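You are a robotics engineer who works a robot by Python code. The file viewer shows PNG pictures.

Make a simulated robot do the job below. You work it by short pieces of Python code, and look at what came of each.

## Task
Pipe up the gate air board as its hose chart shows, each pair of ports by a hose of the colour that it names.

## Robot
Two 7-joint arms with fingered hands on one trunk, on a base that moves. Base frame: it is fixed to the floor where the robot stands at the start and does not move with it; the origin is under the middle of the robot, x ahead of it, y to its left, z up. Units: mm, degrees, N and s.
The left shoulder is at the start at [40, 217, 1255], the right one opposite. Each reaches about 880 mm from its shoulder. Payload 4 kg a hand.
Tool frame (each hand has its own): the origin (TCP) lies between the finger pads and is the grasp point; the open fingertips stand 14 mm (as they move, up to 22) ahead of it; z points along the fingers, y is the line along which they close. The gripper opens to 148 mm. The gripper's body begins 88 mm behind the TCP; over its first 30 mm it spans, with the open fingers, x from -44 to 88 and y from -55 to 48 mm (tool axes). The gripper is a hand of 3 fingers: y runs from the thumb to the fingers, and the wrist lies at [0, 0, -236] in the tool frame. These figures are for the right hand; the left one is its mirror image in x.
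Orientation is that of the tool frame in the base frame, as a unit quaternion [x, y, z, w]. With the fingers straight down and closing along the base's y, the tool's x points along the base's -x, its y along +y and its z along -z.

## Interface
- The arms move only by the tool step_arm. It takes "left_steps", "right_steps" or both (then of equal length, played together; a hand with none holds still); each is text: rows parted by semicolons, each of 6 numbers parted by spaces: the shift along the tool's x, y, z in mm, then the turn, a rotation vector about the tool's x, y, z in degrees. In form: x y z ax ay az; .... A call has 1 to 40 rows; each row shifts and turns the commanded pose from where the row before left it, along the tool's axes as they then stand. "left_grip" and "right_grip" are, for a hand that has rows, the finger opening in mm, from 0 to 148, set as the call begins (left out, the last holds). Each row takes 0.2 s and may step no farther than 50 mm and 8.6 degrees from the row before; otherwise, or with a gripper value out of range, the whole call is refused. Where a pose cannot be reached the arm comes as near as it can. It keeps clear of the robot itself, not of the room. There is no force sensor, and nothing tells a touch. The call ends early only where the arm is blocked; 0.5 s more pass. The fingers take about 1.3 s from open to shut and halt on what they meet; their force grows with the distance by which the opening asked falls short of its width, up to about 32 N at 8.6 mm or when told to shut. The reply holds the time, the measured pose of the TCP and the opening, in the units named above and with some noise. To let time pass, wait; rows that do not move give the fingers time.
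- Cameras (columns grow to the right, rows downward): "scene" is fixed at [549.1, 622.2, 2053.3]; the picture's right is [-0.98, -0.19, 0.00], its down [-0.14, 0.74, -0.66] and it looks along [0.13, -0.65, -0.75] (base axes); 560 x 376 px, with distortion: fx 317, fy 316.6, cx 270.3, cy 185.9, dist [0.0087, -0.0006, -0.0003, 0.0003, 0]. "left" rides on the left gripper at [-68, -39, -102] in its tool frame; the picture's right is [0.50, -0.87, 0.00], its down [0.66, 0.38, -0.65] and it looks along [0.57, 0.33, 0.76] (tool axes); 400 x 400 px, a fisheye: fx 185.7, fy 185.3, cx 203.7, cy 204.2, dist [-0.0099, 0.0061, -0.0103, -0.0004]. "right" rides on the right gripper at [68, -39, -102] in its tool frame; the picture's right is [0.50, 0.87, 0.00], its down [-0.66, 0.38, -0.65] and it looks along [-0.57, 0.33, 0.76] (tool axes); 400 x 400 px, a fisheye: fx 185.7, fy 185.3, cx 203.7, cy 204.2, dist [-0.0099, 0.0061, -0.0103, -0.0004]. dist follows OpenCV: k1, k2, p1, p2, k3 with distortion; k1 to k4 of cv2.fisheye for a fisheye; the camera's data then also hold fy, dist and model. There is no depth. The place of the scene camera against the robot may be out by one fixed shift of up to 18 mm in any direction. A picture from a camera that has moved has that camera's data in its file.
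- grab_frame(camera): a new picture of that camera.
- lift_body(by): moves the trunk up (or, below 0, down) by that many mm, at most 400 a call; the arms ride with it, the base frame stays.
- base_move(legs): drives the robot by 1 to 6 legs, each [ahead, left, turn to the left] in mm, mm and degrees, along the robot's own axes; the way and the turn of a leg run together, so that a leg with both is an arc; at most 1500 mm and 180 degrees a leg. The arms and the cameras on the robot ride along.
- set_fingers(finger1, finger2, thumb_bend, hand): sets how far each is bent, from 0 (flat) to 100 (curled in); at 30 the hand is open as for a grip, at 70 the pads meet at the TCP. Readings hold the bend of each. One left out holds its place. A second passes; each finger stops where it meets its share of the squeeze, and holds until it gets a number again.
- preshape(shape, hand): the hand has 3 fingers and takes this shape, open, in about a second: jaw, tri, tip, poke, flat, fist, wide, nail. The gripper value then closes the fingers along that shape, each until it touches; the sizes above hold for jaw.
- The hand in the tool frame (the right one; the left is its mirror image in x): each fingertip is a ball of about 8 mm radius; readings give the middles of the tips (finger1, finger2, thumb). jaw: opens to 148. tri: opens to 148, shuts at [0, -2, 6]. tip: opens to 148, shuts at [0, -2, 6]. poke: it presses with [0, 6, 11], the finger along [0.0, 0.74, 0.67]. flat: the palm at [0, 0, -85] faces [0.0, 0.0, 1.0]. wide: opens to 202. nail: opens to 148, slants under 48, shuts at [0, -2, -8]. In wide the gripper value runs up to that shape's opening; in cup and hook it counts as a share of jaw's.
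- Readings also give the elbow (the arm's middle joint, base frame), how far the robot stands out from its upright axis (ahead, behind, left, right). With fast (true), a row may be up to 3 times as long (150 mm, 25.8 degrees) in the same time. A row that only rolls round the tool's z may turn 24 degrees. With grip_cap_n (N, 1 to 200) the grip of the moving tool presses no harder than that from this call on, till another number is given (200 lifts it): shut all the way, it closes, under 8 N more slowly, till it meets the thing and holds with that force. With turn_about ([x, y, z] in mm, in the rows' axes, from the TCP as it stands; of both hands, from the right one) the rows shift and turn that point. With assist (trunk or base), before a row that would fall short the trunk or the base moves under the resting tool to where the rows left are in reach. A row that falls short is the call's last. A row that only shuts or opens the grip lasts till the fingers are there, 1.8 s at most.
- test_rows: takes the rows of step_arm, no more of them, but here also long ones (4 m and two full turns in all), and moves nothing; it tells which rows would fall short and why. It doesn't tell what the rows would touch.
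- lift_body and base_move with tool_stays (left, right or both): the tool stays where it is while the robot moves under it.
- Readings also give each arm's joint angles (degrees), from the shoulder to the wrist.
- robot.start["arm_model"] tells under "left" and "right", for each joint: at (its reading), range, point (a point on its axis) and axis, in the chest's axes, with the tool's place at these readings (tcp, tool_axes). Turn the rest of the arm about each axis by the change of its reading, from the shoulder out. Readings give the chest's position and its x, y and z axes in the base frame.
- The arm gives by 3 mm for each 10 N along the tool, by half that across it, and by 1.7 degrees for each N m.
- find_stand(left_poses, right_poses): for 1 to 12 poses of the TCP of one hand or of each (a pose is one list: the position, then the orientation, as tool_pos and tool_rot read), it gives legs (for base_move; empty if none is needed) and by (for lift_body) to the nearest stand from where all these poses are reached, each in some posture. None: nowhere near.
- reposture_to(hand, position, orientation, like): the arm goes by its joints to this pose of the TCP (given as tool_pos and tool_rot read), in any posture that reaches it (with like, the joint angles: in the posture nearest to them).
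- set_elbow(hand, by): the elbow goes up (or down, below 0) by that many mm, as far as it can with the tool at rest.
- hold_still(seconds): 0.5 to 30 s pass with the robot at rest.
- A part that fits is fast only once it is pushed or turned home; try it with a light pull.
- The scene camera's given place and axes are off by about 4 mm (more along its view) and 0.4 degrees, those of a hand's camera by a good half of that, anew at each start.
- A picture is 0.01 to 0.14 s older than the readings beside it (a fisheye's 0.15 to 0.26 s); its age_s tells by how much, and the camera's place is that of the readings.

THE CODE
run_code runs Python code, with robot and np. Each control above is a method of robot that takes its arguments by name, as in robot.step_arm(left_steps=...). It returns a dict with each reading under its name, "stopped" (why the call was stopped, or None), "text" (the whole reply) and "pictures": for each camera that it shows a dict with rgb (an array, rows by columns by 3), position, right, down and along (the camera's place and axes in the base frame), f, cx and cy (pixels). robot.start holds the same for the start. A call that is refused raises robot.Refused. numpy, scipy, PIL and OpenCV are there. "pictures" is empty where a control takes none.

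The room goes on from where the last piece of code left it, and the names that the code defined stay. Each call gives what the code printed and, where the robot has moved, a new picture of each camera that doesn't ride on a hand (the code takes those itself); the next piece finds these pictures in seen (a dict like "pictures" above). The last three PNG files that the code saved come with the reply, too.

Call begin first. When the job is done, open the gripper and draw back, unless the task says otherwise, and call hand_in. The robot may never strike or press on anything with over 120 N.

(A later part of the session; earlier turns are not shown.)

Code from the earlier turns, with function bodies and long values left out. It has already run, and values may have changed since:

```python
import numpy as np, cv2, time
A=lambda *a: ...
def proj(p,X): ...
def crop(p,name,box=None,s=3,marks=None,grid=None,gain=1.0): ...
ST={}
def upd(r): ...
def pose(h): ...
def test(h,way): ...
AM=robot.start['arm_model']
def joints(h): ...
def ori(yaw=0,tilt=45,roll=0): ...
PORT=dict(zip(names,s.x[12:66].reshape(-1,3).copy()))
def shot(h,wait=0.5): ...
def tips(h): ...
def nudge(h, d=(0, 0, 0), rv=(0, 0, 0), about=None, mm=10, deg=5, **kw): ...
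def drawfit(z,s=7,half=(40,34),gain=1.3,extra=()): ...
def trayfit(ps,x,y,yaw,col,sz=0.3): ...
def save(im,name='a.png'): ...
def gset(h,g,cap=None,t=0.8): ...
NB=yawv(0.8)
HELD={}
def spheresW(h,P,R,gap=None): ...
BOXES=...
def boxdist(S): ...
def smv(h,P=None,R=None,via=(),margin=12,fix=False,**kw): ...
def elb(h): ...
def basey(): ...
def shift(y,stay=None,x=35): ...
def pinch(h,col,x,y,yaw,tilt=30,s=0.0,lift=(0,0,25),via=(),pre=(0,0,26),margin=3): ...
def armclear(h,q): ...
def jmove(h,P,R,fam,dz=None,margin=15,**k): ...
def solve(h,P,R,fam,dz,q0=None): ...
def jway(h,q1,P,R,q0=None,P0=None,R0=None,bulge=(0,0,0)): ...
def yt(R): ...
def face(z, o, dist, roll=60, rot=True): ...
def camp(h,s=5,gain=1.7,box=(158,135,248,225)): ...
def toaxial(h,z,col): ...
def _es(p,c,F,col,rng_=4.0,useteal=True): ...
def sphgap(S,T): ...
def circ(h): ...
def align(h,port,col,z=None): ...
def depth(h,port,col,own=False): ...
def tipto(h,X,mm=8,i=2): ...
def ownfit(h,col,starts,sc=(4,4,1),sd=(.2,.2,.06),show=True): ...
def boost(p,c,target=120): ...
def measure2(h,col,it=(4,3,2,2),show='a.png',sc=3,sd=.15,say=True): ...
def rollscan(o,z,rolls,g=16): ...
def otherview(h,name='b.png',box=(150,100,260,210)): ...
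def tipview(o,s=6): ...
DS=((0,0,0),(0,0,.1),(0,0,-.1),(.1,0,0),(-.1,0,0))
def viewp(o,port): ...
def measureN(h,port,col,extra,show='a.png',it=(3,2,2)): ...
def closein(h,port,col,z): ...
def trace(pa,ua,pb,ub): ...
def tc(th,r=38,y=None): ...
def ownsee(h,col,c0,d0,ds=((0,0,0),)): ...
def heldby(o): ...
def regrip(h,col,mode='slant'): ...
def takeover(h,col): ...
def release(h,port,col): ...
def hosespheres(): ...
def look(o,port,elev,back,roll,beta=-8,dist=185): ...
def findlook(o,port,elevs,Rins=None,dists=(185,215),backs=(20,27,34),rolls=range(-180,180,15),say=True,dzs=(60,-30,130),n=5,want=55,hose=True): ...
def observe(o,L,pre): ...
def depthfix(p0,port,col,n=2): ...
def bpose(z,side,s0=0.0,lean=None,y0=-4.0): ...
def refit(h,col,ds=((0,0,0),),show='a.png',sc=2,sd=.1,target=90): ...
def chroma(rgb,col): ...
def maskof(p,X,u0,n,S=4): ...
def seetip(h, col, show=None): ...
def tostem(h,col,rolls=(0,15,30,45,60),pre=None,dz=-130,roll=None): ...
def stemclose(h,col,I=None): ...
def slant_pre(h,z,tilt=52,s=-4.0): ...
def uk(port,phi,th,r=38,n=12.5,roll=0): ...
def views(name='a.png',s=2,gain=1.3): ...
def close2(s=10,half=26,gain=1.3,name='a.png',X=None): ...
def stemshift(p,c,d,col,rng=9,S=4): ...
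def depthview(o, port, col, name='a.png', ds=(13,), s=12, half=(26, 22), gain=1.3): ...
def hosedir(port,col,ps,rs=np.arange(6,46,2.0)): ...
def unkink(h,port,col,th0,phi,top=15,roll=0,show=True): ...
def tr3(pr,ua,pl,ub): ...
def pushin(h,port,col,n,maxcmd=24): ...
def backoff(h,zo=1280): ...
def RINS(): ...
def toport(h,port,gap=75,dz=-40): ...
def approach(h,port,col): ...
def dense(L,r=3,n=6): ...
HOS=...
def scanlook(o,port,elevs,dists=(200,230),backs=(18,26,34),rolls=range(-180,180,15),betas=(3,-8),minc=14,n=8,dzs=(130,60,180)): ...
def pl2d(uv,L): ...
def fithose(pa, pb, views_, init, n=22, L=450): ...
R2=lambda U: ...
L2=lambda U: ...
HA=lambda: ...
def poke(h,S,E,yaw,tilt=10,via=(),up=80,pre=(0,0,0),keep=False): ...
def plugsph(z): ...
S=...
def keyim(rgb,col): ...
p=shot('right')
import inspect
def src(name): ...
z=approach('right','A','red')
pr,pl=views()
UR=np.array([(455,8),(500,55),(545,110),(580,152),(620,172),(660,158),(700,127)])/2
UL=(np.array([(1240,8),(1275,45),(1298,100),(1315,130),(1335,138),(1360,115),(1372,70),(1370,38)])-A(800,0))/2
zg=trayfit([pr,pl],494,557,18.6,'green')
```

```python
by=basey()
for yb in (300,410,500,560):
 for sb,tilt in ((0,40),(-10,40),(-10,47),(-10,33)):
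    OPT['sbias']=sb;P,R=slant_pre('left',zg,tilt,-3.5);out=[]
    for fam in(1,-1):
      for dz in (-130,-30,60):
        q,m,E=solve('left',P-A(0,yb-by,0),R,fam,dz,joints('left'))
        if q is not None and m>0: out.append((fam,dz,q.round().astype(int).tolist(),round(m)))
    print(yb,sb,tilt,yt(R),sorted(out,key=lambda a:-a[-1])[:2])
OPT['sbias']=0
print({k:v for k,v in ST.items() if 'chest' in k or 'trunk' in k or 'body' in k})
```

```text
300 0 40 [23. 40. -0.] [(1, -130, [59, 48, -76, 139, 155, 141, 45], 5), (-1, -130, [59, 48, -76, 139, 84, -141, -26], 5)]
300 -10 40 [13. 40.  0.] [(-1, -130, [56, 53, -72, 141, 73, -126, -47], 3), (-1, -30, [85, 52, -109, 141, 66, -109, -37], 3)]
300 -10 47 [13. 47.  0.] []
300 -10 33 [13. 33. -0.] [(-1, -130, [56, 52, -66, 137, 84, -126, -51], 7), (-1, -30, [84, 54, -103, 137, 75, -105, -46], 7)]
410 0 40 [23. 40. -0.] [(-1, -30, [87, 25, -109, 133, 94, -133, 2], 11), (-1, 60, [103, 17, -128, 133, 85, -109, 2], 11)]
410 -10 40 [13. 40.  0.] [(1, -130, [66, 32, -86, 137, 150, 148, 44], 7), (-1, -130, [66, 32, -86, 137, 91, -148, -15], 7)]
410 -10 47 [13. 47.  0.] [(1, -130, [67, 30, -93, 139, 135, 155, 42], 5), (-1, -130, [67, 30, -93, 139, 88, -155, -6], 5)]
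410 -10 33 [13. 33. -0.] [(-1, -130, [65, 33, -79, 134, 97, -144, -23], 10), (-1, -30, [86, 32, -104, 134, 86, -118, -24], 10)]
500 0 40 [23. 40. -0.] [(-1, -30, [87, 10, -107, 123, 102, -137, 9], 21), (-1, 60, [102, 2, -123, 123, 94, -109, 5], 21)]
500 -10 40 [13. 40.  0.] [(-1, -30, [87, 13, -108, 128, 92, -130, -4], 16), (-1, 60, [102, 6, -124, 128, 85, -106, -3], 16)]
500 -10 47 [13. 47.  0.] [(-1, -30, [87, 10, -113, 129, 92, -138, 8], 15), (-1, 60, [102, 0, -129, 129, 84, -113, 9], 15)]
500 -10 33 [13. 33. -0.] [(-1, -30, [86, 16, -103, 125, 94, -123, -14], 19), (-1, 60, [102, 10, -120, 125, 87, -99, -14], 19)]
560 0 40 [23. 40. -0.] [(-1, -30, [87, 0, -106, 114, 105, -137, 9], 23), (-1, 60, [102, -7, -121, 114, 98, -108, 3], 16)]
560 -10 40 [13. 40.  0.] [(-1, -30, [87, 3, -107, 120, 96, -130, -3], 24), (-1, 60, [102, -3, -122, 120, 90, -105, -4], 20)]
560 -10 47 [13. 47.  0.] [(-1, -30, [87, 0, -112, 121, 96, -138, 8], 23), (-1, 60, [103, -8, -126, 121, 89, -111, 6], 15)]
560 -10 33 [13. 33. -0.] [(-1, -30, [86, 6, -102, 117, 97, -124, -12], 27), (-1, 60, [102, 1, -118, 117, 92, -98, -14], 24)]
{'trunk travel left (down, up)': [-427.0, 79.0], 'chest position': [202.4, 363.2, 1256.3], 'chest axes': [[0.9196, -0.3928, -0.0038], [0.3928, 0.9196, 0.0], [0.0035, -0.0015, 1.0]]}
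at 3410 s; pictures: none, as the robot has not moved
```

```python
print(A(AM['left']['range']).tolist())
by=basey()
for yb,P,R,nm in [(520,A(495,557,1100),ori(13,40),'lift'),(520,A(495,560,1130),ori(-20,40),''),(520,A(500,560,1140),ori(-55,40),''),(520,A(505,560,1150),ori(-88,40),'stn'),(450,A(505,495,1150),ori(-88,40),'stn'),(450,A(505,495,1150),ori(-88,65),''),(450,A(505,495,1150),ori(-88,88),'axial')]:
    for fam in(-1,1):
        out=[]
        for dz in (-130,-30,60):
            q,m,E=solve('left',P-A(0,yb-by,0),R,fam,dz,joints('left'))
            if q is not None: out.append((dz,q.round().astype(int).tolist(),round(m)))
        print(yb,yt(R),fam,out)
print(joints('left').round(),joints('right').round())
```

```text
[[-66.0, 170.0], [-23.0, 147.0], [-147.0, 147.0], [2.0, 144.0], [-164.0, 164.0], [-164.0, 164.0], [-172.0, 172.0]]
520 [13. 40.  0.] -1 [(60, [100, 11, -95, 127, 115, -135, -4], 17)]
520 [13. 40.  0.] 1 [(60, [100, 11, -95, 127, -166, 135, 75], -2)]
520 [-20.  40.  -0.] -1 [(-30, [83, 25, -70, 136, 104, -130, -53], 8), (60, [100, 28, -89, 136, 93, -105, -57], 8)]
520 [-20.  40.  -0.] 1 [(-30, [83, 25, -70, 136, -170, 130, 33], -6), (60, [100, 28, -89, 136, -153, 105, 57], 8)]
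520 [-55.  40.   0.] -1 [(-130, [63, 26, -40, 128, 112, -123, -111], 16), (-30, [82, 38, -66, 128, 101, -90, -120], 16), (60, [102, 41, -92, 128, 95, -66, -123], 16)]
520 [-55.  40.   0.] 1 [(-130, [63, 26, -40, 128, -153, 123, -17], 11), (-30, [82, 38, -66, 128, -132, 90, 7], 16), (60, [102, 41, -92, 128, -121, 66, 21], 16)]
520 [-88.  40.   0.] -1 [(-130, [64, 23, -33, 109, 133, -125, -151], 21), (-30, [82, 38, -64, 109, 128, -88, -172], 0), (60, [102, 41, -93, 109, 133, -64, 172], 0)]
520 [-88.  40.   0.] 1 [(-130, [64, 23, -33, 109, -135, 125, -59], 29), (-30, [82, 38, -64, 109, -103, 88, -43], 35), (60, [102, 41, -93, 109, -81, 64, -42], 35)]
450 [-88.  40.   0.] -1 [(-130, [63, 24, -33, 109, 134, -126, -151], 21), (-30, [82, 38, -64, 109, 129, -88, -173], -1), (60, [102, 41, -93, 109, 134, -64, 172], 0)]
450 [-88.  40.   0.] 1 [(-130, [63, 24, -33, 109, -135, 126, -60], 29), (-30, [82, 38, -64, 109, -103, 88, -44], 35), (60, [102, 41, -93, 109, -81, 64, -43], 35)]
450 [-88.  65.   0.] -1 [(-130, [59, 42, -46, 111, 128, -72, 167], 5), (-30, [82, 50, -81, 111, 140, -47, 146], 24), (60, [106, 48, -114, 111, 169, -33, 114], -5)]
450 [-88.  65.   0.] 1 [(-130, [59, 42, -46, 111, -92, 72, -52], 33), (-30, [82, 50, -81, 111, -65, 47, -59], 33), (60, [106, 48, -114, 111, -28, 33, -83], 33)]
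450 [-88.  88.   0.] -1 [(-130, [57, 49, -61, 107, 157, -44, 118], 7), (-30, [84, 52, -101, 107, -160, -38, 78], 4), (60, [107, 44, -135, 107, -121, -50, 50], 12)]
450 [-88.  88.   0.] 1 [(-130, [57, 49, -61, 107, -45, 44, -85], 37), (-30, [84, 52, -101, 107, 0, 38, -122], 37), (60, [107, 44, -135, 107, 33, 50, -157], 12)]
[ 135.   54. -109.  112.  -78.   69.  -59.] [114.  55. -81. 113. -91.  89. -27.]
at 3410 s; pictures: none, as the robot has not moved
```

```python
for yb in (460,520,580):
 for sb,tilt in ((-10,40),(-10,35),(-10,46)):
    OPT['sbias']=sb;P,R=slant_pre('left',zg,tilt,-3.5);out=[]
    for dz in (60,120,170):
        q,m,E=solve('left',P-A(0,yb-by,0),R,1,dz,A(110,10,-120,120,-150,110,70))
        if q is not None: out.append((dz,q.round().astype(int).tolist(),round(m),np.round(E).astype(int).tolist()))
    print(yb,sb,tilt,out)
OPT['sbias']=0
print(src('iksw'))
```

```text
460 -10 40 [(60, [102, 12, -127, 132, -166, 106, 109], -2, [435, 684, 1317]), (120, [113, 3, -139, 132, -158, 88, 128], 6, [424, 628, 1377])]
460 -10 35 [(60, [102, 15, -123, 131, -159, 100, 105], 5, [432, 704, 1317]), (120, [113, 7, -136, 131, -152, 83, 123], 11, [423, 655, 1377]), (170, [119, -1, -144, 131, -148, 71, 135], 3, [408, 609, 1414])]
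460 -10 46 [(60, [103, 7, -131, 134, -174, 112, 113], -10, [438, 655, 1317]), (120, [113, -4, -144, 134, -163, 94, 136], 1, [421, 586, 1377])]
520 -10 40 [(60, [102, 3, -123, 125, -160, 106, 110], 4, [439, 622, 1317]), (120, [113, -6, -135, 125, -149, 87, 128], 12, [419, 570, 1377]), (170, [122, -16, -144, 125, -142, 69, 145], 3, [385, 512, 1418])]
520 -10 35 [(60, [102, 6, -121, 124, -154, 101, 107], 10, [439, 641, 1317]), (120, [112, -2, -132, 124, -144, 82, 123], 15, [422, 595, 1377]), (170, [123, -14, -144, 124, -137, 61, 142], 3, [386, 527, 1427])]
520 -10 46 [(60, [102, -2, -127, 127, -166, 111, 114], -2, [438, 595, 1317]), (120, [114, -12, -139, 127, -154, 91, 135], 8, [410, 534, 1377])]
580 -10 40 [(60, [102, -6, -121, 116, -154, 104, 110], 10, [433, 565, 1317]), (120, [114, -15, -132, 116, -140, 84, 127], 8, [405, 516, 1377])]
580 -10 35 [(60, [102, -4, -119, 115, -149, 100, 107], 15, [436, 582, 1317]), (120, [113, -11, -130, 115, -136, 80, 122], 12, [412, 538, 1377]), (170, [123, -20, -139, 115, -127, 61, 136], 3, [374, 488, 1419])]
580 -10 46 [(60, [103, -10, -125, 117, -159, 109, 114], 5, [428, 541, 1317]), (120, [114, -20, -135, 118, -144, 87, 133], 3, [393, 486, 1376])]
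# none iksw
at 3410 s; pictures: none, as the robot has not moved
```

```python
P,R=pose('left');smv('left',A(500,520,1270),R)
shift(520)
OPT['sbias']=-10
gset('left',44,cap=12)
P,R=slant_pre('left',zg,40,-3.5)
jmove('left',P+A(-20,0,80),R,1,120)
print(joints('left').round(),elb('left'))
print(test('left',[(P,R)]))
p=shot('left');z=trayfit([p],493,557,22,'green');save(np.hstack([drawfit(z,5,half=(60,60)),np.array(crop(p,None,s=1.5,gain=1.3))]))
```

```text
left at [ 501.95  519.51 1272.3 ] err [ 1.95 -0.49  2.3 ] [0. 0. 0.] gap 19.8 q [ 134.   48. -109.  118.  -81.   61.  -44.]
base [ 36.06 526.83   0.  ] -23.3
q [ 134.   48. -109.  118.  -81.   61.  -45.] -> [ 111.    5. -114.  131. -151.  109.  106.] box [ 472.  556. 1059.] [ 498.  625. 1258.] hand clr {} arm clr {}
left at [ 471.09  553.48 1058.9 ] err [-0.55 -2.76 -0.02] [-0.2   0.17 -0.12] gap 44.4 q [ 122.   -1. -123.  132. -140.   91.  121.]
elbow [ 394.54  710.5  1439.2 ]
[ 122.   -1. -123.  132. -140.   91.  121.] [ 394.54  710.5  1439.2 ]
every row is in reach
left fingertips at the last pose, as now bent (base frame): [[668.0, 342.0, 964.0], [659.0, 291.0, 964.0], [697.0, 311.0, 993.0]]
plug [495.55 556.26 968.63] yaw 21.4 [(27, 21)] rms 0.41
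Traceback (most recent call last):
  File "code361", line 9, in <module>
    p=shot('left');z=trayfit([p],493,557,22,'green');save(np.hstack([drawfit(z,5,half=(60,60)),np.array(crop(p,None,s=1.5,gain=1.3))]))
                                                                                                        ~~~~^^^^^^^^^^^^^^^^^^^^^^^
TypeError: 'float' object cannot be interpreted as an integer
at 3419 s; pictures: scene
```

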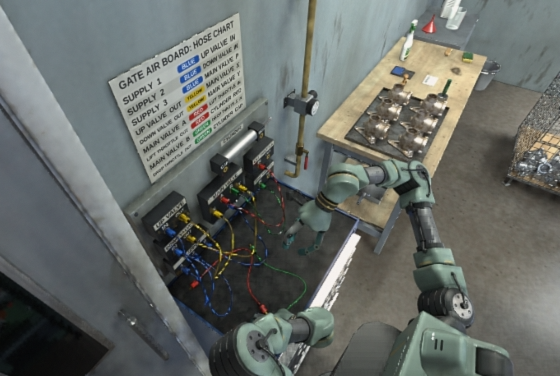

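```python
S=spheresW('left',P,R,44);print('hose gap %.0f'%sphgap(S,HA()),{k:round(v) for k,v in boxdist(S).items() if v<25})
z=pinch('left','green',495.5,556.3,21.4,tilt=40,s=-3,lift=(0,0,25),pre=(0,0,26))
```

```text
Traceback (most recent call last):
  File "code362", line 1, in <module>
    S=spheresW('left',P,R,44);print('hose gap %.0f'%sphgap(S,HA()),{k:round(v) for k,v in boxdist(S).items() if v<25})
                                                             ~~^^
  File "code324", line 23, in <lambda>
    HA=lambda:np.vstack(list(HOS.values()))
              ~~~~~~~~~^^^^^^^^^^^^^^^^^^^^
ValueError: all the input array dimensions except for the concatenation axis must match exactly, but along dimension 1, the array at index 0 has size 4 and the array at index 4 has size 3
at 3419 s; pictures: none, as the robot has not moved
```

```python
print(HOS['B'].shape,HOS['B'][:2])
def dens(X,r=3.0,n=80):
    s=np.r_[0,np.cumsum(np.linalg.norm(np.diff(X,axis=0),axis=1))]
    Y=np.c_[[np.interp(np.linspace(0,s[-1],n),s,X[:,k]) for k in range(3)]].T
    return np.c_[Y,np.full(n,r)]
HOS['A']=dens(HOS['A'],float(HOS['B'][10,3]))
S=spheresW('left',P,R,44);print('hose gap %.0f'%sphgap(S,HA()),{k:round(v) for k,v in boxdist(S).items() if v<25})
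z=pinch('left','green',495.5,556.3,21.4,tilt=40,s=-3,lift=(0,0,25),pre=(0,0,26))
```

```text
(63, 4) [[ 752.85  286.65 1231.22    3.  ]
 [ 745.86  285.38 1229.      3.  ]]
hose gap 141 {'tray': -5, 'rimF': 22, 'rimL': 17}
left at [ 495.38  557.51 1004.4 ] err [ 0.82  1.93 -0.52] [0.23 0.09 0.07] gap 44.4 q [ 114.   -2. -130.  127. -149.   90.  122.]
plug [495.1  556.93 968.63] yaw 19.2 [(51, 30)] rms 0.39
down [-0.79 -0.7   0.63] [-15.5   8.9   4.6  16.3   8.8   4.4   0.3 -18.7   6.4]
closed [-14.1   6.4   6.3  13.1   5.6   6.5   0.  -10.9   5.2] [66.0, 67.0, 67.0]
held [-13.2   4.7   7.   13.7   5.    6.   -0.5 -14.9   4.3] [-0.59  3.4   8.33] [-0.17 -0.74  0.65]
at 3441 s; pictures: scene, a.png
```

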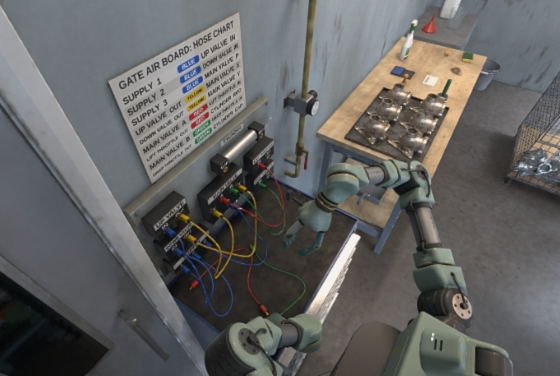

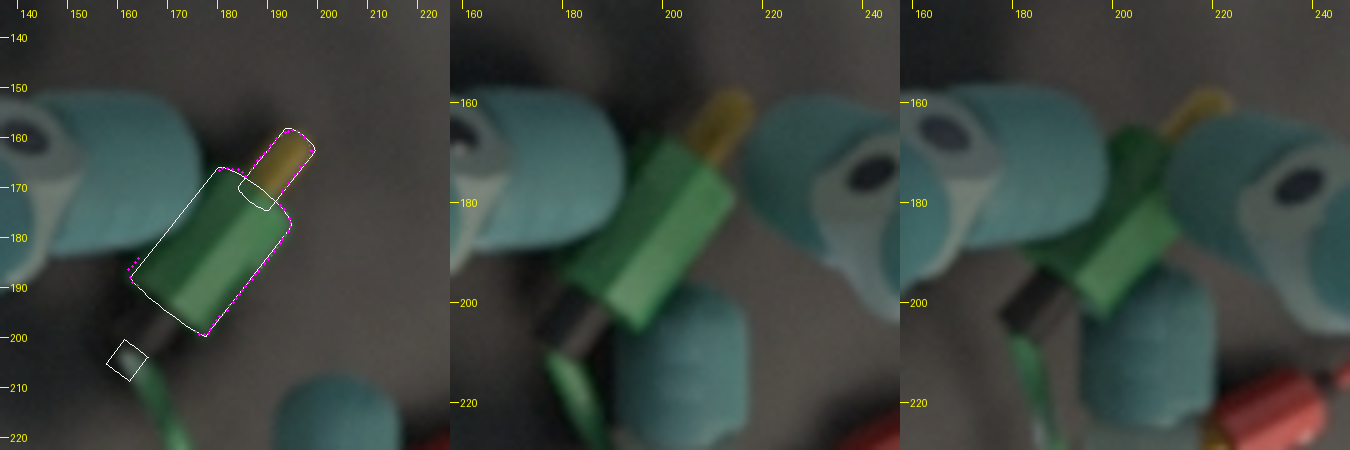

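```python
OPT['sbias']=0
P,R=pose('left')
smv('left',A(490,560,1130),ori(-88,40),via=[(P+A(0,0,35),R),(A(492,555,1080),ori(-30,40))],margin=3)
print(joints('left').round(),elb('left'),tips('left').ravel())
P,R=pose('left');c=P+R.apply(HELD['c']);d=R.apply(HELD['d'])
c,d,z=ownsee('left','green',c,d,DS);save(drawfit(z,5,half=(45,45),gain=1.4))
```

```text
left at [ 490.95  561.48 1128.9 ] err [ 0.95  1.48 -1.1 ] [ 0.03 -0.18 -0.11] gap 8.9 q [ 115.   40. -114.  113.  -67.   46.  -44.]
[ 115.   40. -114.  113.  -67.   46.  -44.] [ 349.24  952.2  1374.6 ] [-13.2   4.7   7.   12.6   4.8   6.1  -0.5 -14.9   4.3]
own view: plug at [-1.03  1.93  9.34] [-0.06 -0.76  0.65] moved [ 0.23 -1.05  0.26] size says 1.0 farther [(25, 24)] rms 0.38
at 3445 s; pictures: scene, a.png
```

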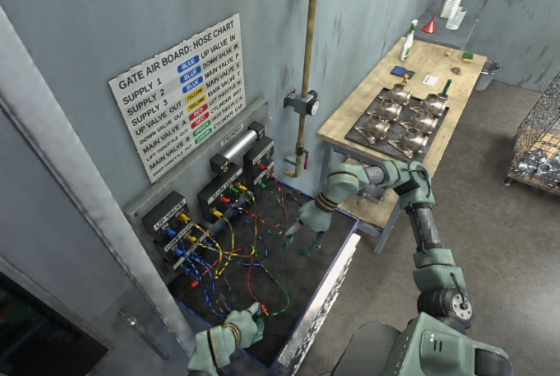

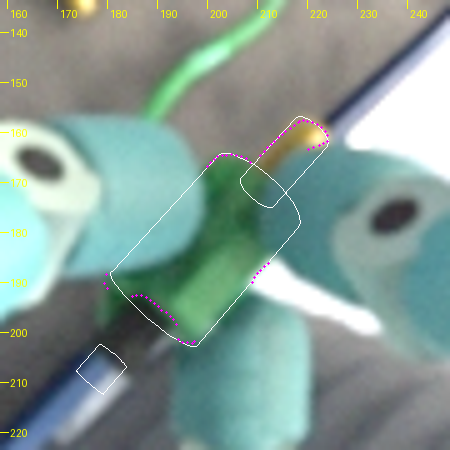

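```python
nudge('left',(0,0,25),mm=10)
shift(330)
print(pose('left')[0],pose('right')[0])
pr,pl=views()
c=pose('left')[0];u=proj(pr,c[None])[0];print(u)
```

```text
base [ 34.37 319.88   0.  ] -22.4
[ 490.28  364.56 1154.5 ] [ 489.86  174.17 1269.7 ]
[142.55 137.89]
at 3450 s; pictures: scene, a.png
```

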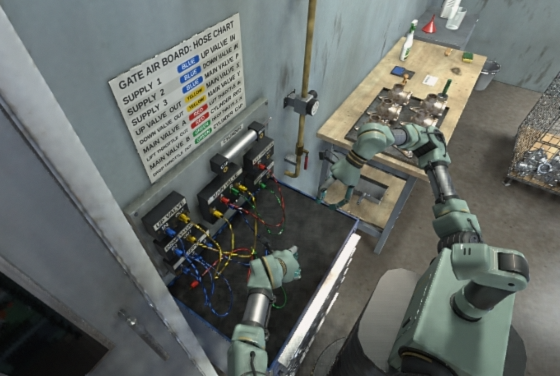

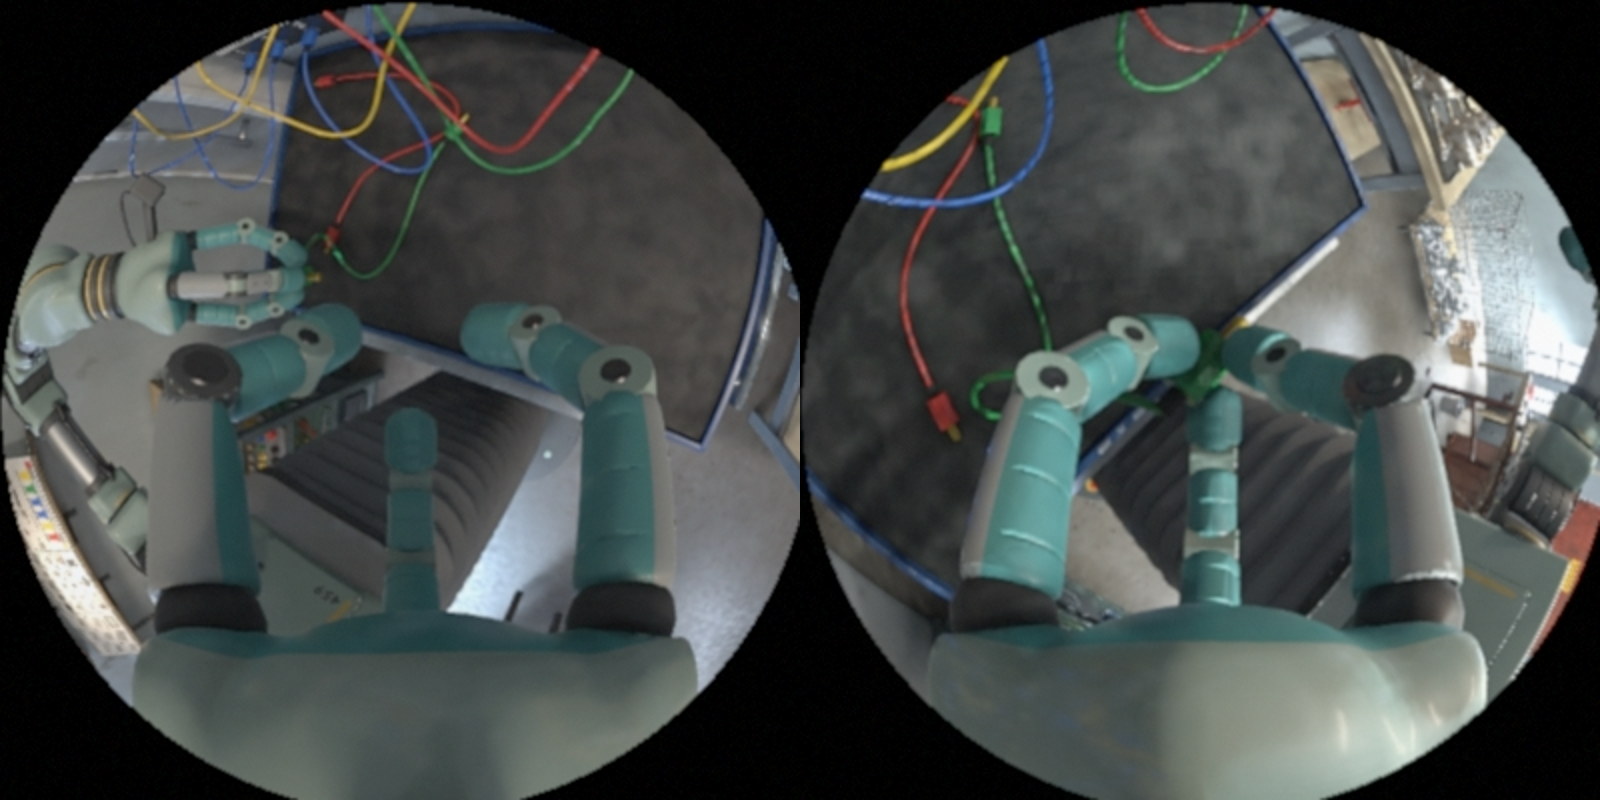

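```python
smv('left',A(500,365,1150),ori(-88,40))
gset('right',19)
tostem('left','green',pre=A(485,basey()-150,1230))
```

```text
left at [ 500.3  364.3 1148.1] err [ 0.3 -0.7 -1.9] [0.03 0.01 0.09] gap 8.9 q [ 115.   39. -112.  110.  -65.   51.  -47.]
in hand [-0.97  1.72  9.33] [-0.05 -0.75  0.66] [(27, 26)] world d [ 0.09 -1.   -0.02]
rolls {0: -7.0, 15: -6.7, 30: -4.8, 45: -2.0, 60: 1.3} -> -60
right at [ 484.34  170.81 1230.6 ] err [-0.66  0.74  0.6 ] [0. 0. 0.] gap 18.3 q [110.  58. -81. 118. -93.  84. -24.]
q [110.  58. -81. 118. -93.  84. -24.] -> [  56.   51.  -60.  101.  -39.   60. -160.] box [ 485.  177. 1148.] [ 497.  251. 1225.] hand clr {} arm clr {}
right at [ 498.21  249.08 1145.7 ] err [ 1.12 -1.76 -1.91] [-0.12 -0.28 -0.22] gap 18.3 q [  49.   49.  -51.  101.  -48.   63. -155.]
elbow [ 292.24 -145.9  1105.  ]
right at [ 509.73  290.84 1140.  ] err [1.22 0.17 1.41] [-0.14 -0.14  0.08] gap 18.3 q [  52.   44.  -54.  100.  -48.   58. -153.]
tip in other [-2.63 -0.85 44.99] shifts [-0.25 -1.  ] [-1.5   1.75] scores 0.28 0.35 off [-1.73  0.38]
tip in other [ 0.03  0.87 21.2 ] shifts [-0.5  -0.25] [-1.  2.] scores 0.27 0.38 off [-0.9   0.79]
tip in other [-0.22 -0.03  6.3 ] shifts [ 0.5  -0.25] [-1.5  2.5] scores 0.24 0.39 off [-0.77  1.22]
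tip in other [0.36 0.14 1.4 ] shifts [0.   0.25] [-2.   2.5] scores 0.18 0.38 off [-1.04  1.23]
stem grip [ 8.5  4.4  4.8 -8.4  4.6  6.1  0.5 -7.7  5.2] radius 9.0 e [0.66 0.6  0.65]
at 3468 s; pictures: scene, a.png
```

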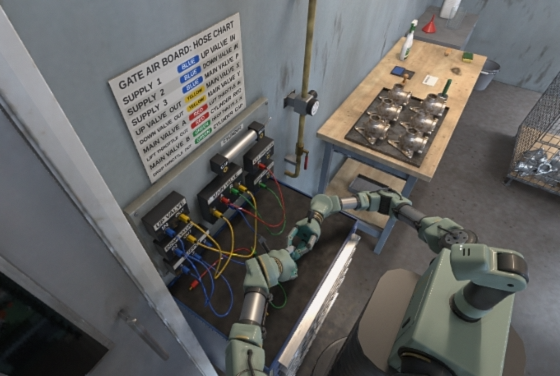

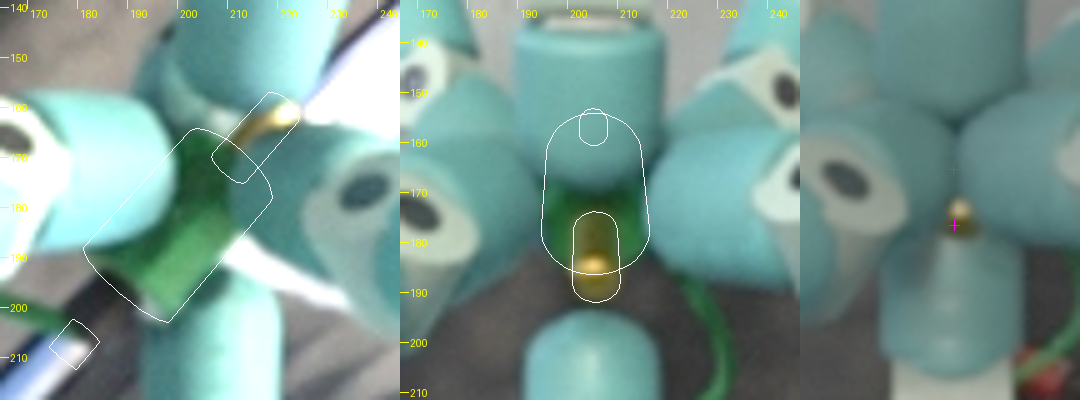

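```python
z=regrip('left','green','slant')
pr,pl=shot('right'),shot('left',0)
save(np.hstack([np.array(crop(pr,None,(100,80,300,280),s=3,gain=1.5)),np.array(crop(pl,None,(100,80,300,280),s=3,gain=1.3))]),'b.png')
```

```text
own view: plug at [-2.02  2.43 10.26] [-0.07 -0.74  0.67] moved [ 0.48  0.03 -0.28] size says -1.3 farther [(58, 0)] rms 0.25
left at [ 500.95  372.42 1149.7 ] err [-0.96  2.14  1.72] [-0.28  0.06 -0.03] gap 22.6 q [  57.   39.  -39.  113. -102.   81.  -49.]
left at [ 500.19  374.16 1138.6 ] err [-0.92 -0.85 -1.58] [ 0.15 -0.01  0.05] gap 34.1 q [ 34.  34. -24. 111. -87.  67. -65.]
own view: plug at [ 0.56 -1.39 14.89] [-0.02 -0.1   0.99] moved [-0.36  0.12  0.11] size says 0.8 farther [(24, 0)] rms 0.44
own view: plug at [1.1  0.67 9.15] [-0.06 -0.03  1.  ] moved [ 0.08  0.16 -0.61] size says 2.3 farther [(11, 0)] rms 0.51
own view: plug at [-0.09  0.88  9.25] [-0.09  0.02  1.  ] moved [ 0.57 -0.02 -0.73] size says 3.6 farther [(13, 0)] rms 0.43
at 3481 s; pictures: scene, a.png, b.png
```

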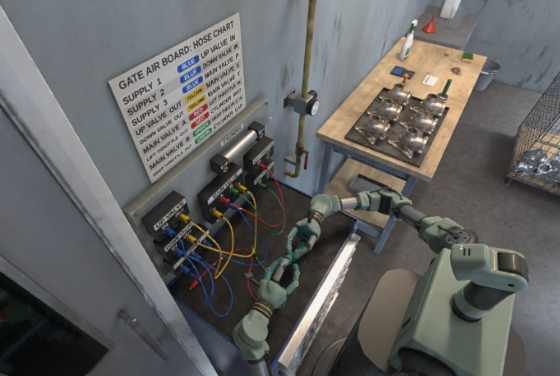

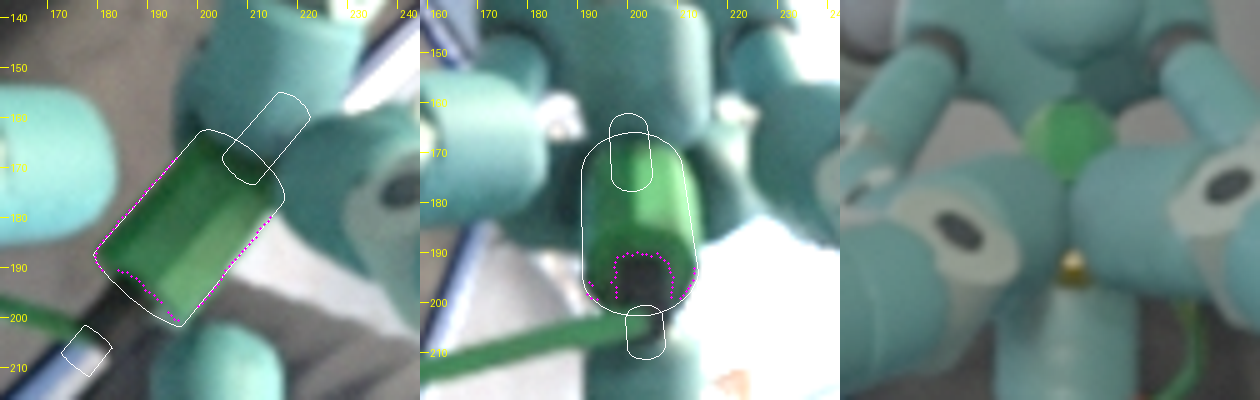

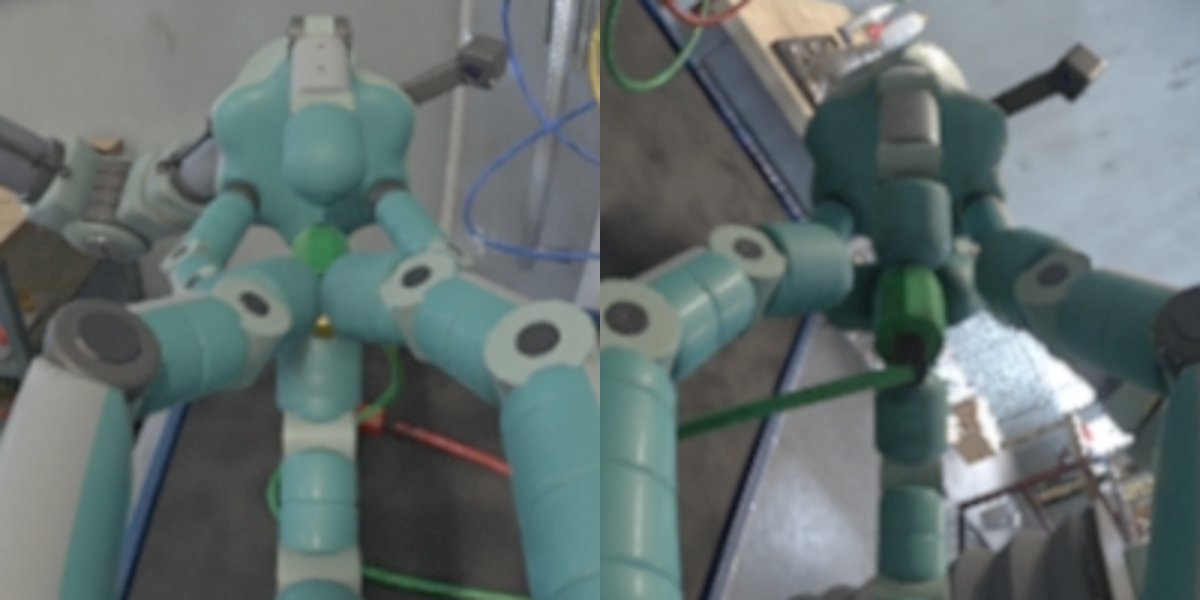

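```python
save(takeover('left','green'))
P,R=pose('right');smv('right',P+A(-15,-70,110),R)
print(pose('left')[0],pose('right')[0],joints('left').round(),joints('right').round())
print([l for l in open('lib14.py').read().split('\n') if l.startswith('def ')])
```

```text
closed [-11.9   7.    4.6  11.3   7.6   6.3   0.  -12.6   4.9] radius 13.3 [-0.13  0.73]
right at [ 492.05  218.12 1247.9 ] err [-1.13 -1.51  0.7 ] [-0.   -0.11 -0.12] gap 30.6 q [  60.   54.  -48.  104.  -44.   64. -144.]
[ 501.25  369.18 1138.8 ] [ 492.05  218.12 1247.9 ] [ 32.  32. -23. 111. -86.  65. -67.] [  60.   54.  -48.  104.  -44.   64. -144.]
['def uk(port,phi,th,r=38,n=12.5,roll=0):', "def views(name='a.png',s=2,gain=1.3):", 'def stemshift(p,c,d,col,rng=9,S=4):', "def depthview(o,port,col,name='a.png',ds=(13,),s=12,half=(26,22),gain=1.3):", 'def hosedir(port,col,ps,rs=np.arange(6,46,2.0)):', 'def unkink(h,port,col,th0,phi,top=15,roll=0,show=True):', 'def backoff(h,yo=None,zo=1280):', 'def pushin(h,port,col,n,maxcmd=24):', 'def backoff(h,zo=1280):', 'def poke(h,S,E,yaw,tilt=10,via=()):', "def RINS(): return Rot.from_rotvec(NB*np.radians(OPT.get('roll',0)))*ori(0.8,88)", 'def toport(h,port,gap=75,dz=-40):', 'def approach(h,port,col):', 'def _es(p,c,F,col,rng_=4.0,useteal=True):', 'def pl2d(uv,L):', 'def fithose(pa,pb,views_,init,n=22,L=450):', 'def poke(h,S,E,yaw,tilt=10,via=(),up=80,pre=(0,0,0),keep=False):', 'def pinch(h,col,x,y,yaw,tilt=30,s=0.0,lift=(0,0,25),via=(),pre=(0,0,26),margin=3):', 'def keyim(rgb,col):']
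at 3491 s; pictures: scene, a.png
```

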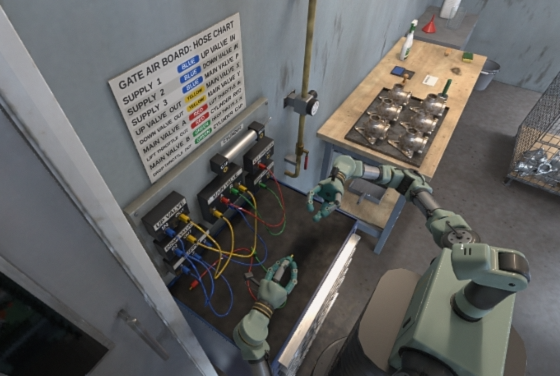

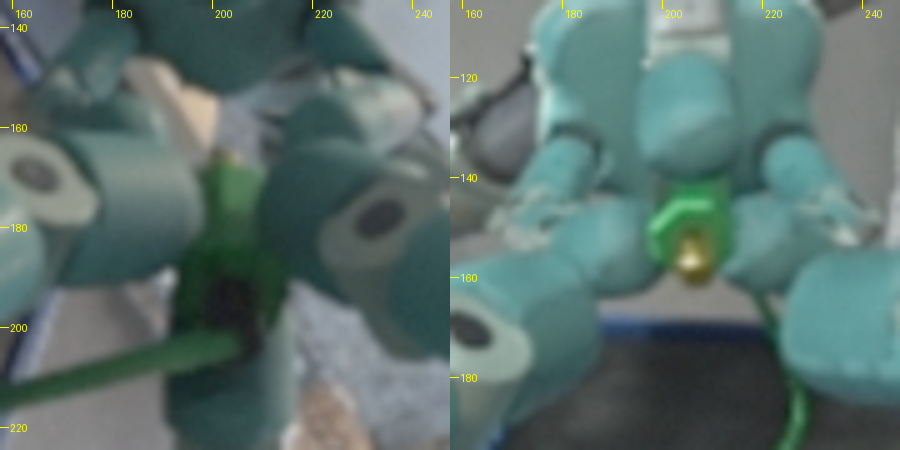

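```python
print({k:np.round(v).astype(int).tolist() for k,v in BOXES.items()})
print({k:v for k,v in ST.items() if 'stand' in k or 'out' in k})
by=basey()
for yb in (0,60,120,180):
    for port in ('DRO','LO','ROD'):
      out=[]
      for dz in (-130,-40,40):
        ms=[]
        for g in (109,20):
            q,m,E=solve('left',PORT[port]-NB*g-A(0,yb-by,0),ori(0.8,88),-1,dz,joints('left'));ms.append(round(m))
        out.append((dz,None if q is None else q.round().astype(int).tolist(),ms))
      print(yb,port,out)
```

```text
{'tray': [[395, -45, 0], [840, 630, 961]], 'rimF': [[395, -45, 0], [408, 612, 973]], 'rimR': [[395, -45, 0], [840, -32, 973]], 'rimL': [[395, 616, 0], [840, 630, 973]], 'wall': [[828, -2000, 0], [1200, 2000, 3000]], 'blocksR': [[789, 20, 1085], [840, 165, 1280]], 'main': [[786, 220, 1158], [840, 405, 1298]], 'blocksL': [[783, 420, 1085], [840, 595, 1390]], 'cyl': [[786, 0, 1328], [840, 325, 1385]], 'door': [[730, 635, 0], [900, 1600, 2200]], 'handle': [[686, 760, 900], [760, 805, 1285]], 'table': [[190, -2000, 0], [830, -490, 915]], 'teapots': [[220, -2000, 915], [780, -560, 1080]], 'pipe': [[700, -320, 850], [840, -130, 2200]]}
{'stands out': [549.0, 276.0, 476.0, 580.0], "right joints allow a turn about the tool's z of": [360.0, -40.0], "left joints allow a turn about the tool's z of": [100.0, -340.0], 'right hand out of reach, approached as far as the arm can': 'row 1'}
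0 DRO [(-130, [68, 17, -83, 88, 4, -82, -67], [36, 40]), (-40, [85, 16, -110, 88, 18, -88, -42], [35, 37]), (40, [100, 6, -136, 88, 30, -89, -19], [15, 11])]
0 LO [(-130, [67, 14, -61, 93, 12, -84, -90], [30, 37]), (-40, [83, 19, -86, 93, 22, -88, -67], [30, 42]), (40, [98, 17, -108, 93, 30, -88, -48], [30, 39])]
0 ROD [(-130, [65, 0, -24, 94, 16, -87, -129], [29, 23]), (-40, [81, 19, -57, 94, 30, -89, -96], [29, 42]), (40, [96, 24, -81, 94, 37, -86, -77], [29, 47])]
60 DRO [(-130, [69, 9, -84, 81, 5, -84, -66], [35, 32]), (-40, [85, 7, -111, 81, 22, -90, -41], [32, 30]), (40, [100, -3, -137, 81, 37, -89, -19], [16, 10])]
60 LO [(-130, [67, 5, -61, 87, 8, -86, -90], [33, 28]), (-40, [83, 10, -87, 87, 23, -91, -65], [36, 33]), (40, [98, 8, -108, 87, 34, -91, -47], [34, 31])]
60 ROD [(-130, [64, -11, -21, 89, 5, -85, -133], [22, 12]), (-40, [81, 10, -57, 89, 27, -93, -94], [34, 33]), (40, [96, 15, -80, 89, 37, -90, -75], [34, 38])]
120 DRO [(-130, [69, -1, -83, 72, 4, -84, -66], [26, 22]), (-40, [86, -3, -112, 72, 25, -90, -41], [23, 20]), (40, [101, -14, -142, 72, 45, -85, -18], [14, 5])]
120 LO [(-130, [67, -4, -59, 78, 3, -85, -91], [23, 19]), (-40, [83, 1, -86, 78, 23, -92, -65], [26, 24]), (40, [98, -1, -109, 78, 37, -90, -46], [25, 22])]
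120 ROD [(-130, [65, -20, -20, 82, -5, -80, -134], [12, 3]), (-40, [81, 0, -56, 82, 22, -93, -95], [26, 23]), (40, [95, 6, -80, 82, 36, -92, -75], [32, 29])]
180 DRO [(-130, [68, -11, -81, 59, -1, -81, -68], [17, 12]), (-40, [86, -14, -116, 59, 29, -86, -41], [13, 9]), (40, None, [4, -99])]
180 LO [(-130, [65, -16, -53, 66, -8, -79, -95], [13, 7]), (-40, [83, -9, -86, 66, 21, -89, -67], [17, 14]), (40, [98, -11, -112, 66, 40, -87, -47], [15, 12])]
180 ROD [(-130, None, [3, -99]), (-40, [81, -10, -54, 72, 15, -90, -97], [17, 13]), (40, [96, -3, -79, 72, 34, -92, -75], [22, 20])]
at 3491 s; pictures: none, as the robot has not moved
```

```python
gset('right',60)
jmove('right',A(500,60,1230),ori(75,50),1,0)
smv('left',A(450,340,1380),ori(-80,80),via=[(A(460,355,1250),ori(-85,85))],mm=15)
pr=shot('right');I=[np.array(crop(pr,None,s=2,gain=1.3))]
smv('left',A(450,320,1450),ori(-80,80),mm=10)
pr=shot('right');I.append(np.array(crop(pr,None,s=2,gain=1.3)));save(np.hstack(I))
```

```text
q [  60.   54.  -48.  104.  -44.   64. -144.] -> [ 84.  71. -58. 103. -82.  91. -65.] box [ 493.   60. 1230.] [ 500.  199. 1245.] hand clr {} arm clr {}
right at [ 501.06   60.42 1231.  ] err [1.06 0.42 1.  ] [ 0.24 -0.04  0.  ] gap 60.1 q [ 93.  72. -69. 104. -77.  88. -65.]
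elbow [ 218.72 -230.27 1268.  ]
left at [ 450.21  339.79 1380.6 ] err [ 0.21 -0.21  0.6 ] [-0.03  0.28 -0.13] gap 12.9 q [  74.   33.  -27.  122. -102.   74.  -13.]
left at [ 449.71  321.5  1448.8 ] err [-0.29  1.5  -1.2 ] [ 0.11 -0.18 -0.17] gap 12.9 q [  86.   28.  -29.  114. -102.   77.  -11.]
at 3505 s; pictures: scene, a.png
```

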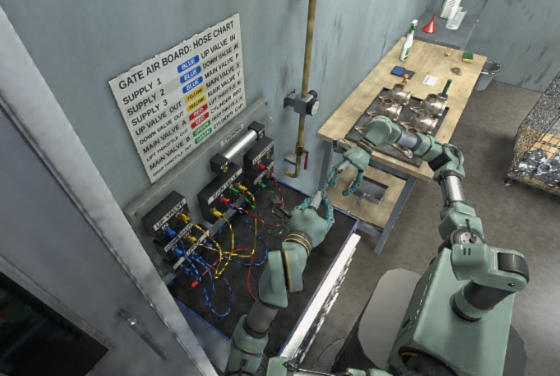

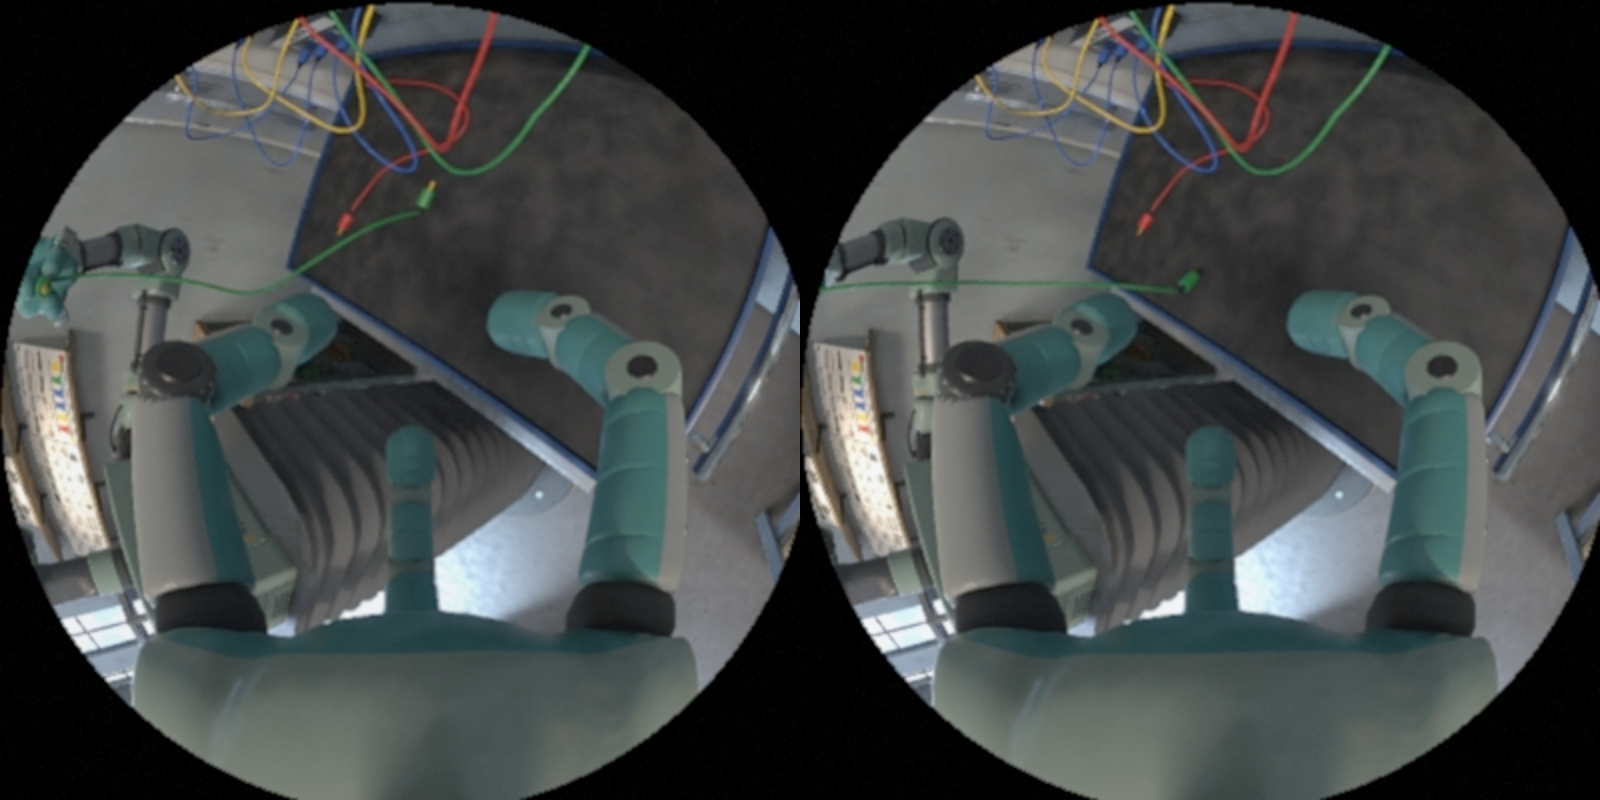

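```python
smv('left',A(480,330,1490),ori(-80,80),mm=10)
P,R=pose('right');smv('right',P+A(0,60,0),R)
shift(100)
print(pose('left')[0],pose('right')[0],joints('left').round())
for P,R in [(A(500,230,1490),ori(-20,70)),(A(500,230,1490),ori(-10,80)),(A(500,230,1490),ori(-30,60)),(A(500,180,1420),ori(-15,75)),(A(505,110,1360),ori(-15,80)),(A(520,50,1290),ori(-10,85)),(A(570,35,1220),ori(0,88)),(A(630,50,1150),ori(0,88))]:
    for fam in(-1,1):
        out=[]
        for dz in (-130,-40,40):
            q,m,E=solve('left',P,R,fam,dz,joints('left'))
            if q is not None: out.append((dz,q.round().astype(int).tolist(),round(m)))
        print(P,yt(R),fam,out)
```

```text
left at [ 478.78  328.58 1489.7 ] err [-1.22 -1.42 -0.3 ] [ 0.11 -0.18 -0.17] gap 12.8 q [ 92.  27. -30. 102. -98.  80. -18.]
right at [ 498.37  120.78 1230.4 ] err [-2.81  0.63 -0.5 ] [-0.26  0.08  0.05] gap 60.1 q [ 92.  67. -68. 111. -79.  80. -51.]
base [ 35.77 100.99   0.  ] -23.0
[ 478.24  105.58 1489.8 ] [ 496.98 -101.5  1229.8 ] [ 92.  27. -31. 102. -98.  80. -18.]
[ 500.  230. 1490.] [-20.  70.   0.] -1 []
[ 500.  230. 1490.] [-20.  70.   0.] 1 []
[ 500.  230. 1490.] [-10.  80.   0.] -1 []
[ 500.  230. 1490.] [-10.  80.   0.] 1 []
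[ 500.  230. 1490.] [-30.  60.  -0.] -1 []
[ 500.  230. 1490.] [-30.  60.  -0.] 1 []
[ 500.  180. 1420.] [-15.  75.   0.] -1 []
[ 500.  180. 1420.] [-15.  75.   0.] 1 []
[ 505.  110. 1360.] [-15.  80.   0.] -1 [(40, [95, 14, -57, 139, 104, -161, -34], 3)]
[ 505.  110. 1360.] [-15.  80.   0.] 1 [(40, [95, 14, -57, 139, 141, 161, 3], 3)]
[ 520.   50. 1290.] [-10.  85.   0.] -1 []
[ 520.   50. 1290.] [-10.  85.   0.] 1 []
[ 570.   35. 1220.] [-0. 88.  0.] -1 [(-130, [68, -2, -75, 119, 40, -150, -53], 14), (40, [97, -1, -102, 119, 82, -161, -2], 3)]
[ 570.   35. 1220.] [-0. 88.  0.] 1 [(-130, [68, -2, -75, 119, 97, 150, 4], 14), (40, [97, -1, -102, 119, 119, 161, 35], 3)]
[ 630.   50. 1150.] [-0. 88.  0.] -1 [(-130, [69, 6, -85, 109, 25, -126, -54], 29), (-40, [85, 4, -103, 109, 44, -133, -30], 27), (40, [99, -1, -118, 109, 57, -131, -11], 22)]
[ 630.   50. 1150.] [-0. 88.  0.] 1 [(-130, [69, 6, -85, 109, 117, 126, 37], 29), (-40, [85, 4, -103, 109, 127, 133, 53], 27), (40, [99, -1, -118, 109, 142, 131, 73], 22)]
at 3512 s; pictures: scene
```

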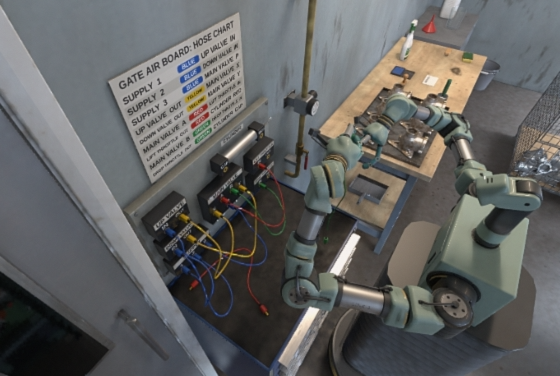

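```python
smv('left',A(495,345,1490),ori(-80,80),mm=15)
smv('right',A(560,-20,1170),ori(100,65))
upd(robot.hold_still(seconds=2))
pr=shot('right');u=proj(pr,A(495,345,1020)[None])[0];print(u)
save(np.hstack([np.array(crop(pr,None,s=2,gain=1.3)),np.array(crop(pr,None,(int(u[0])-50,int(u[1])-50,int(u[0])+50,int(u[1])+50),s=8,gain=1.3))]))
```

```text
left at [ 494.21  343.82 1488.3 ] err [-0.79 -1.18 -1.7 ] [ 0.16 -0.11  0.09] gap 13.1 q [ 91.  50. -26.  81. -82. 104. -56.]
right at [ 559.39  -21.16 1170.9 ] err [-0.61 -1.16  0.9 ] [-0.02 -0.23 -0.05] gap 60.1 q [ 79.  47. -68.  82. -66.  89. -94.]
[196.41  95.19]
at 3526 s; pictures: scene, a.png
```

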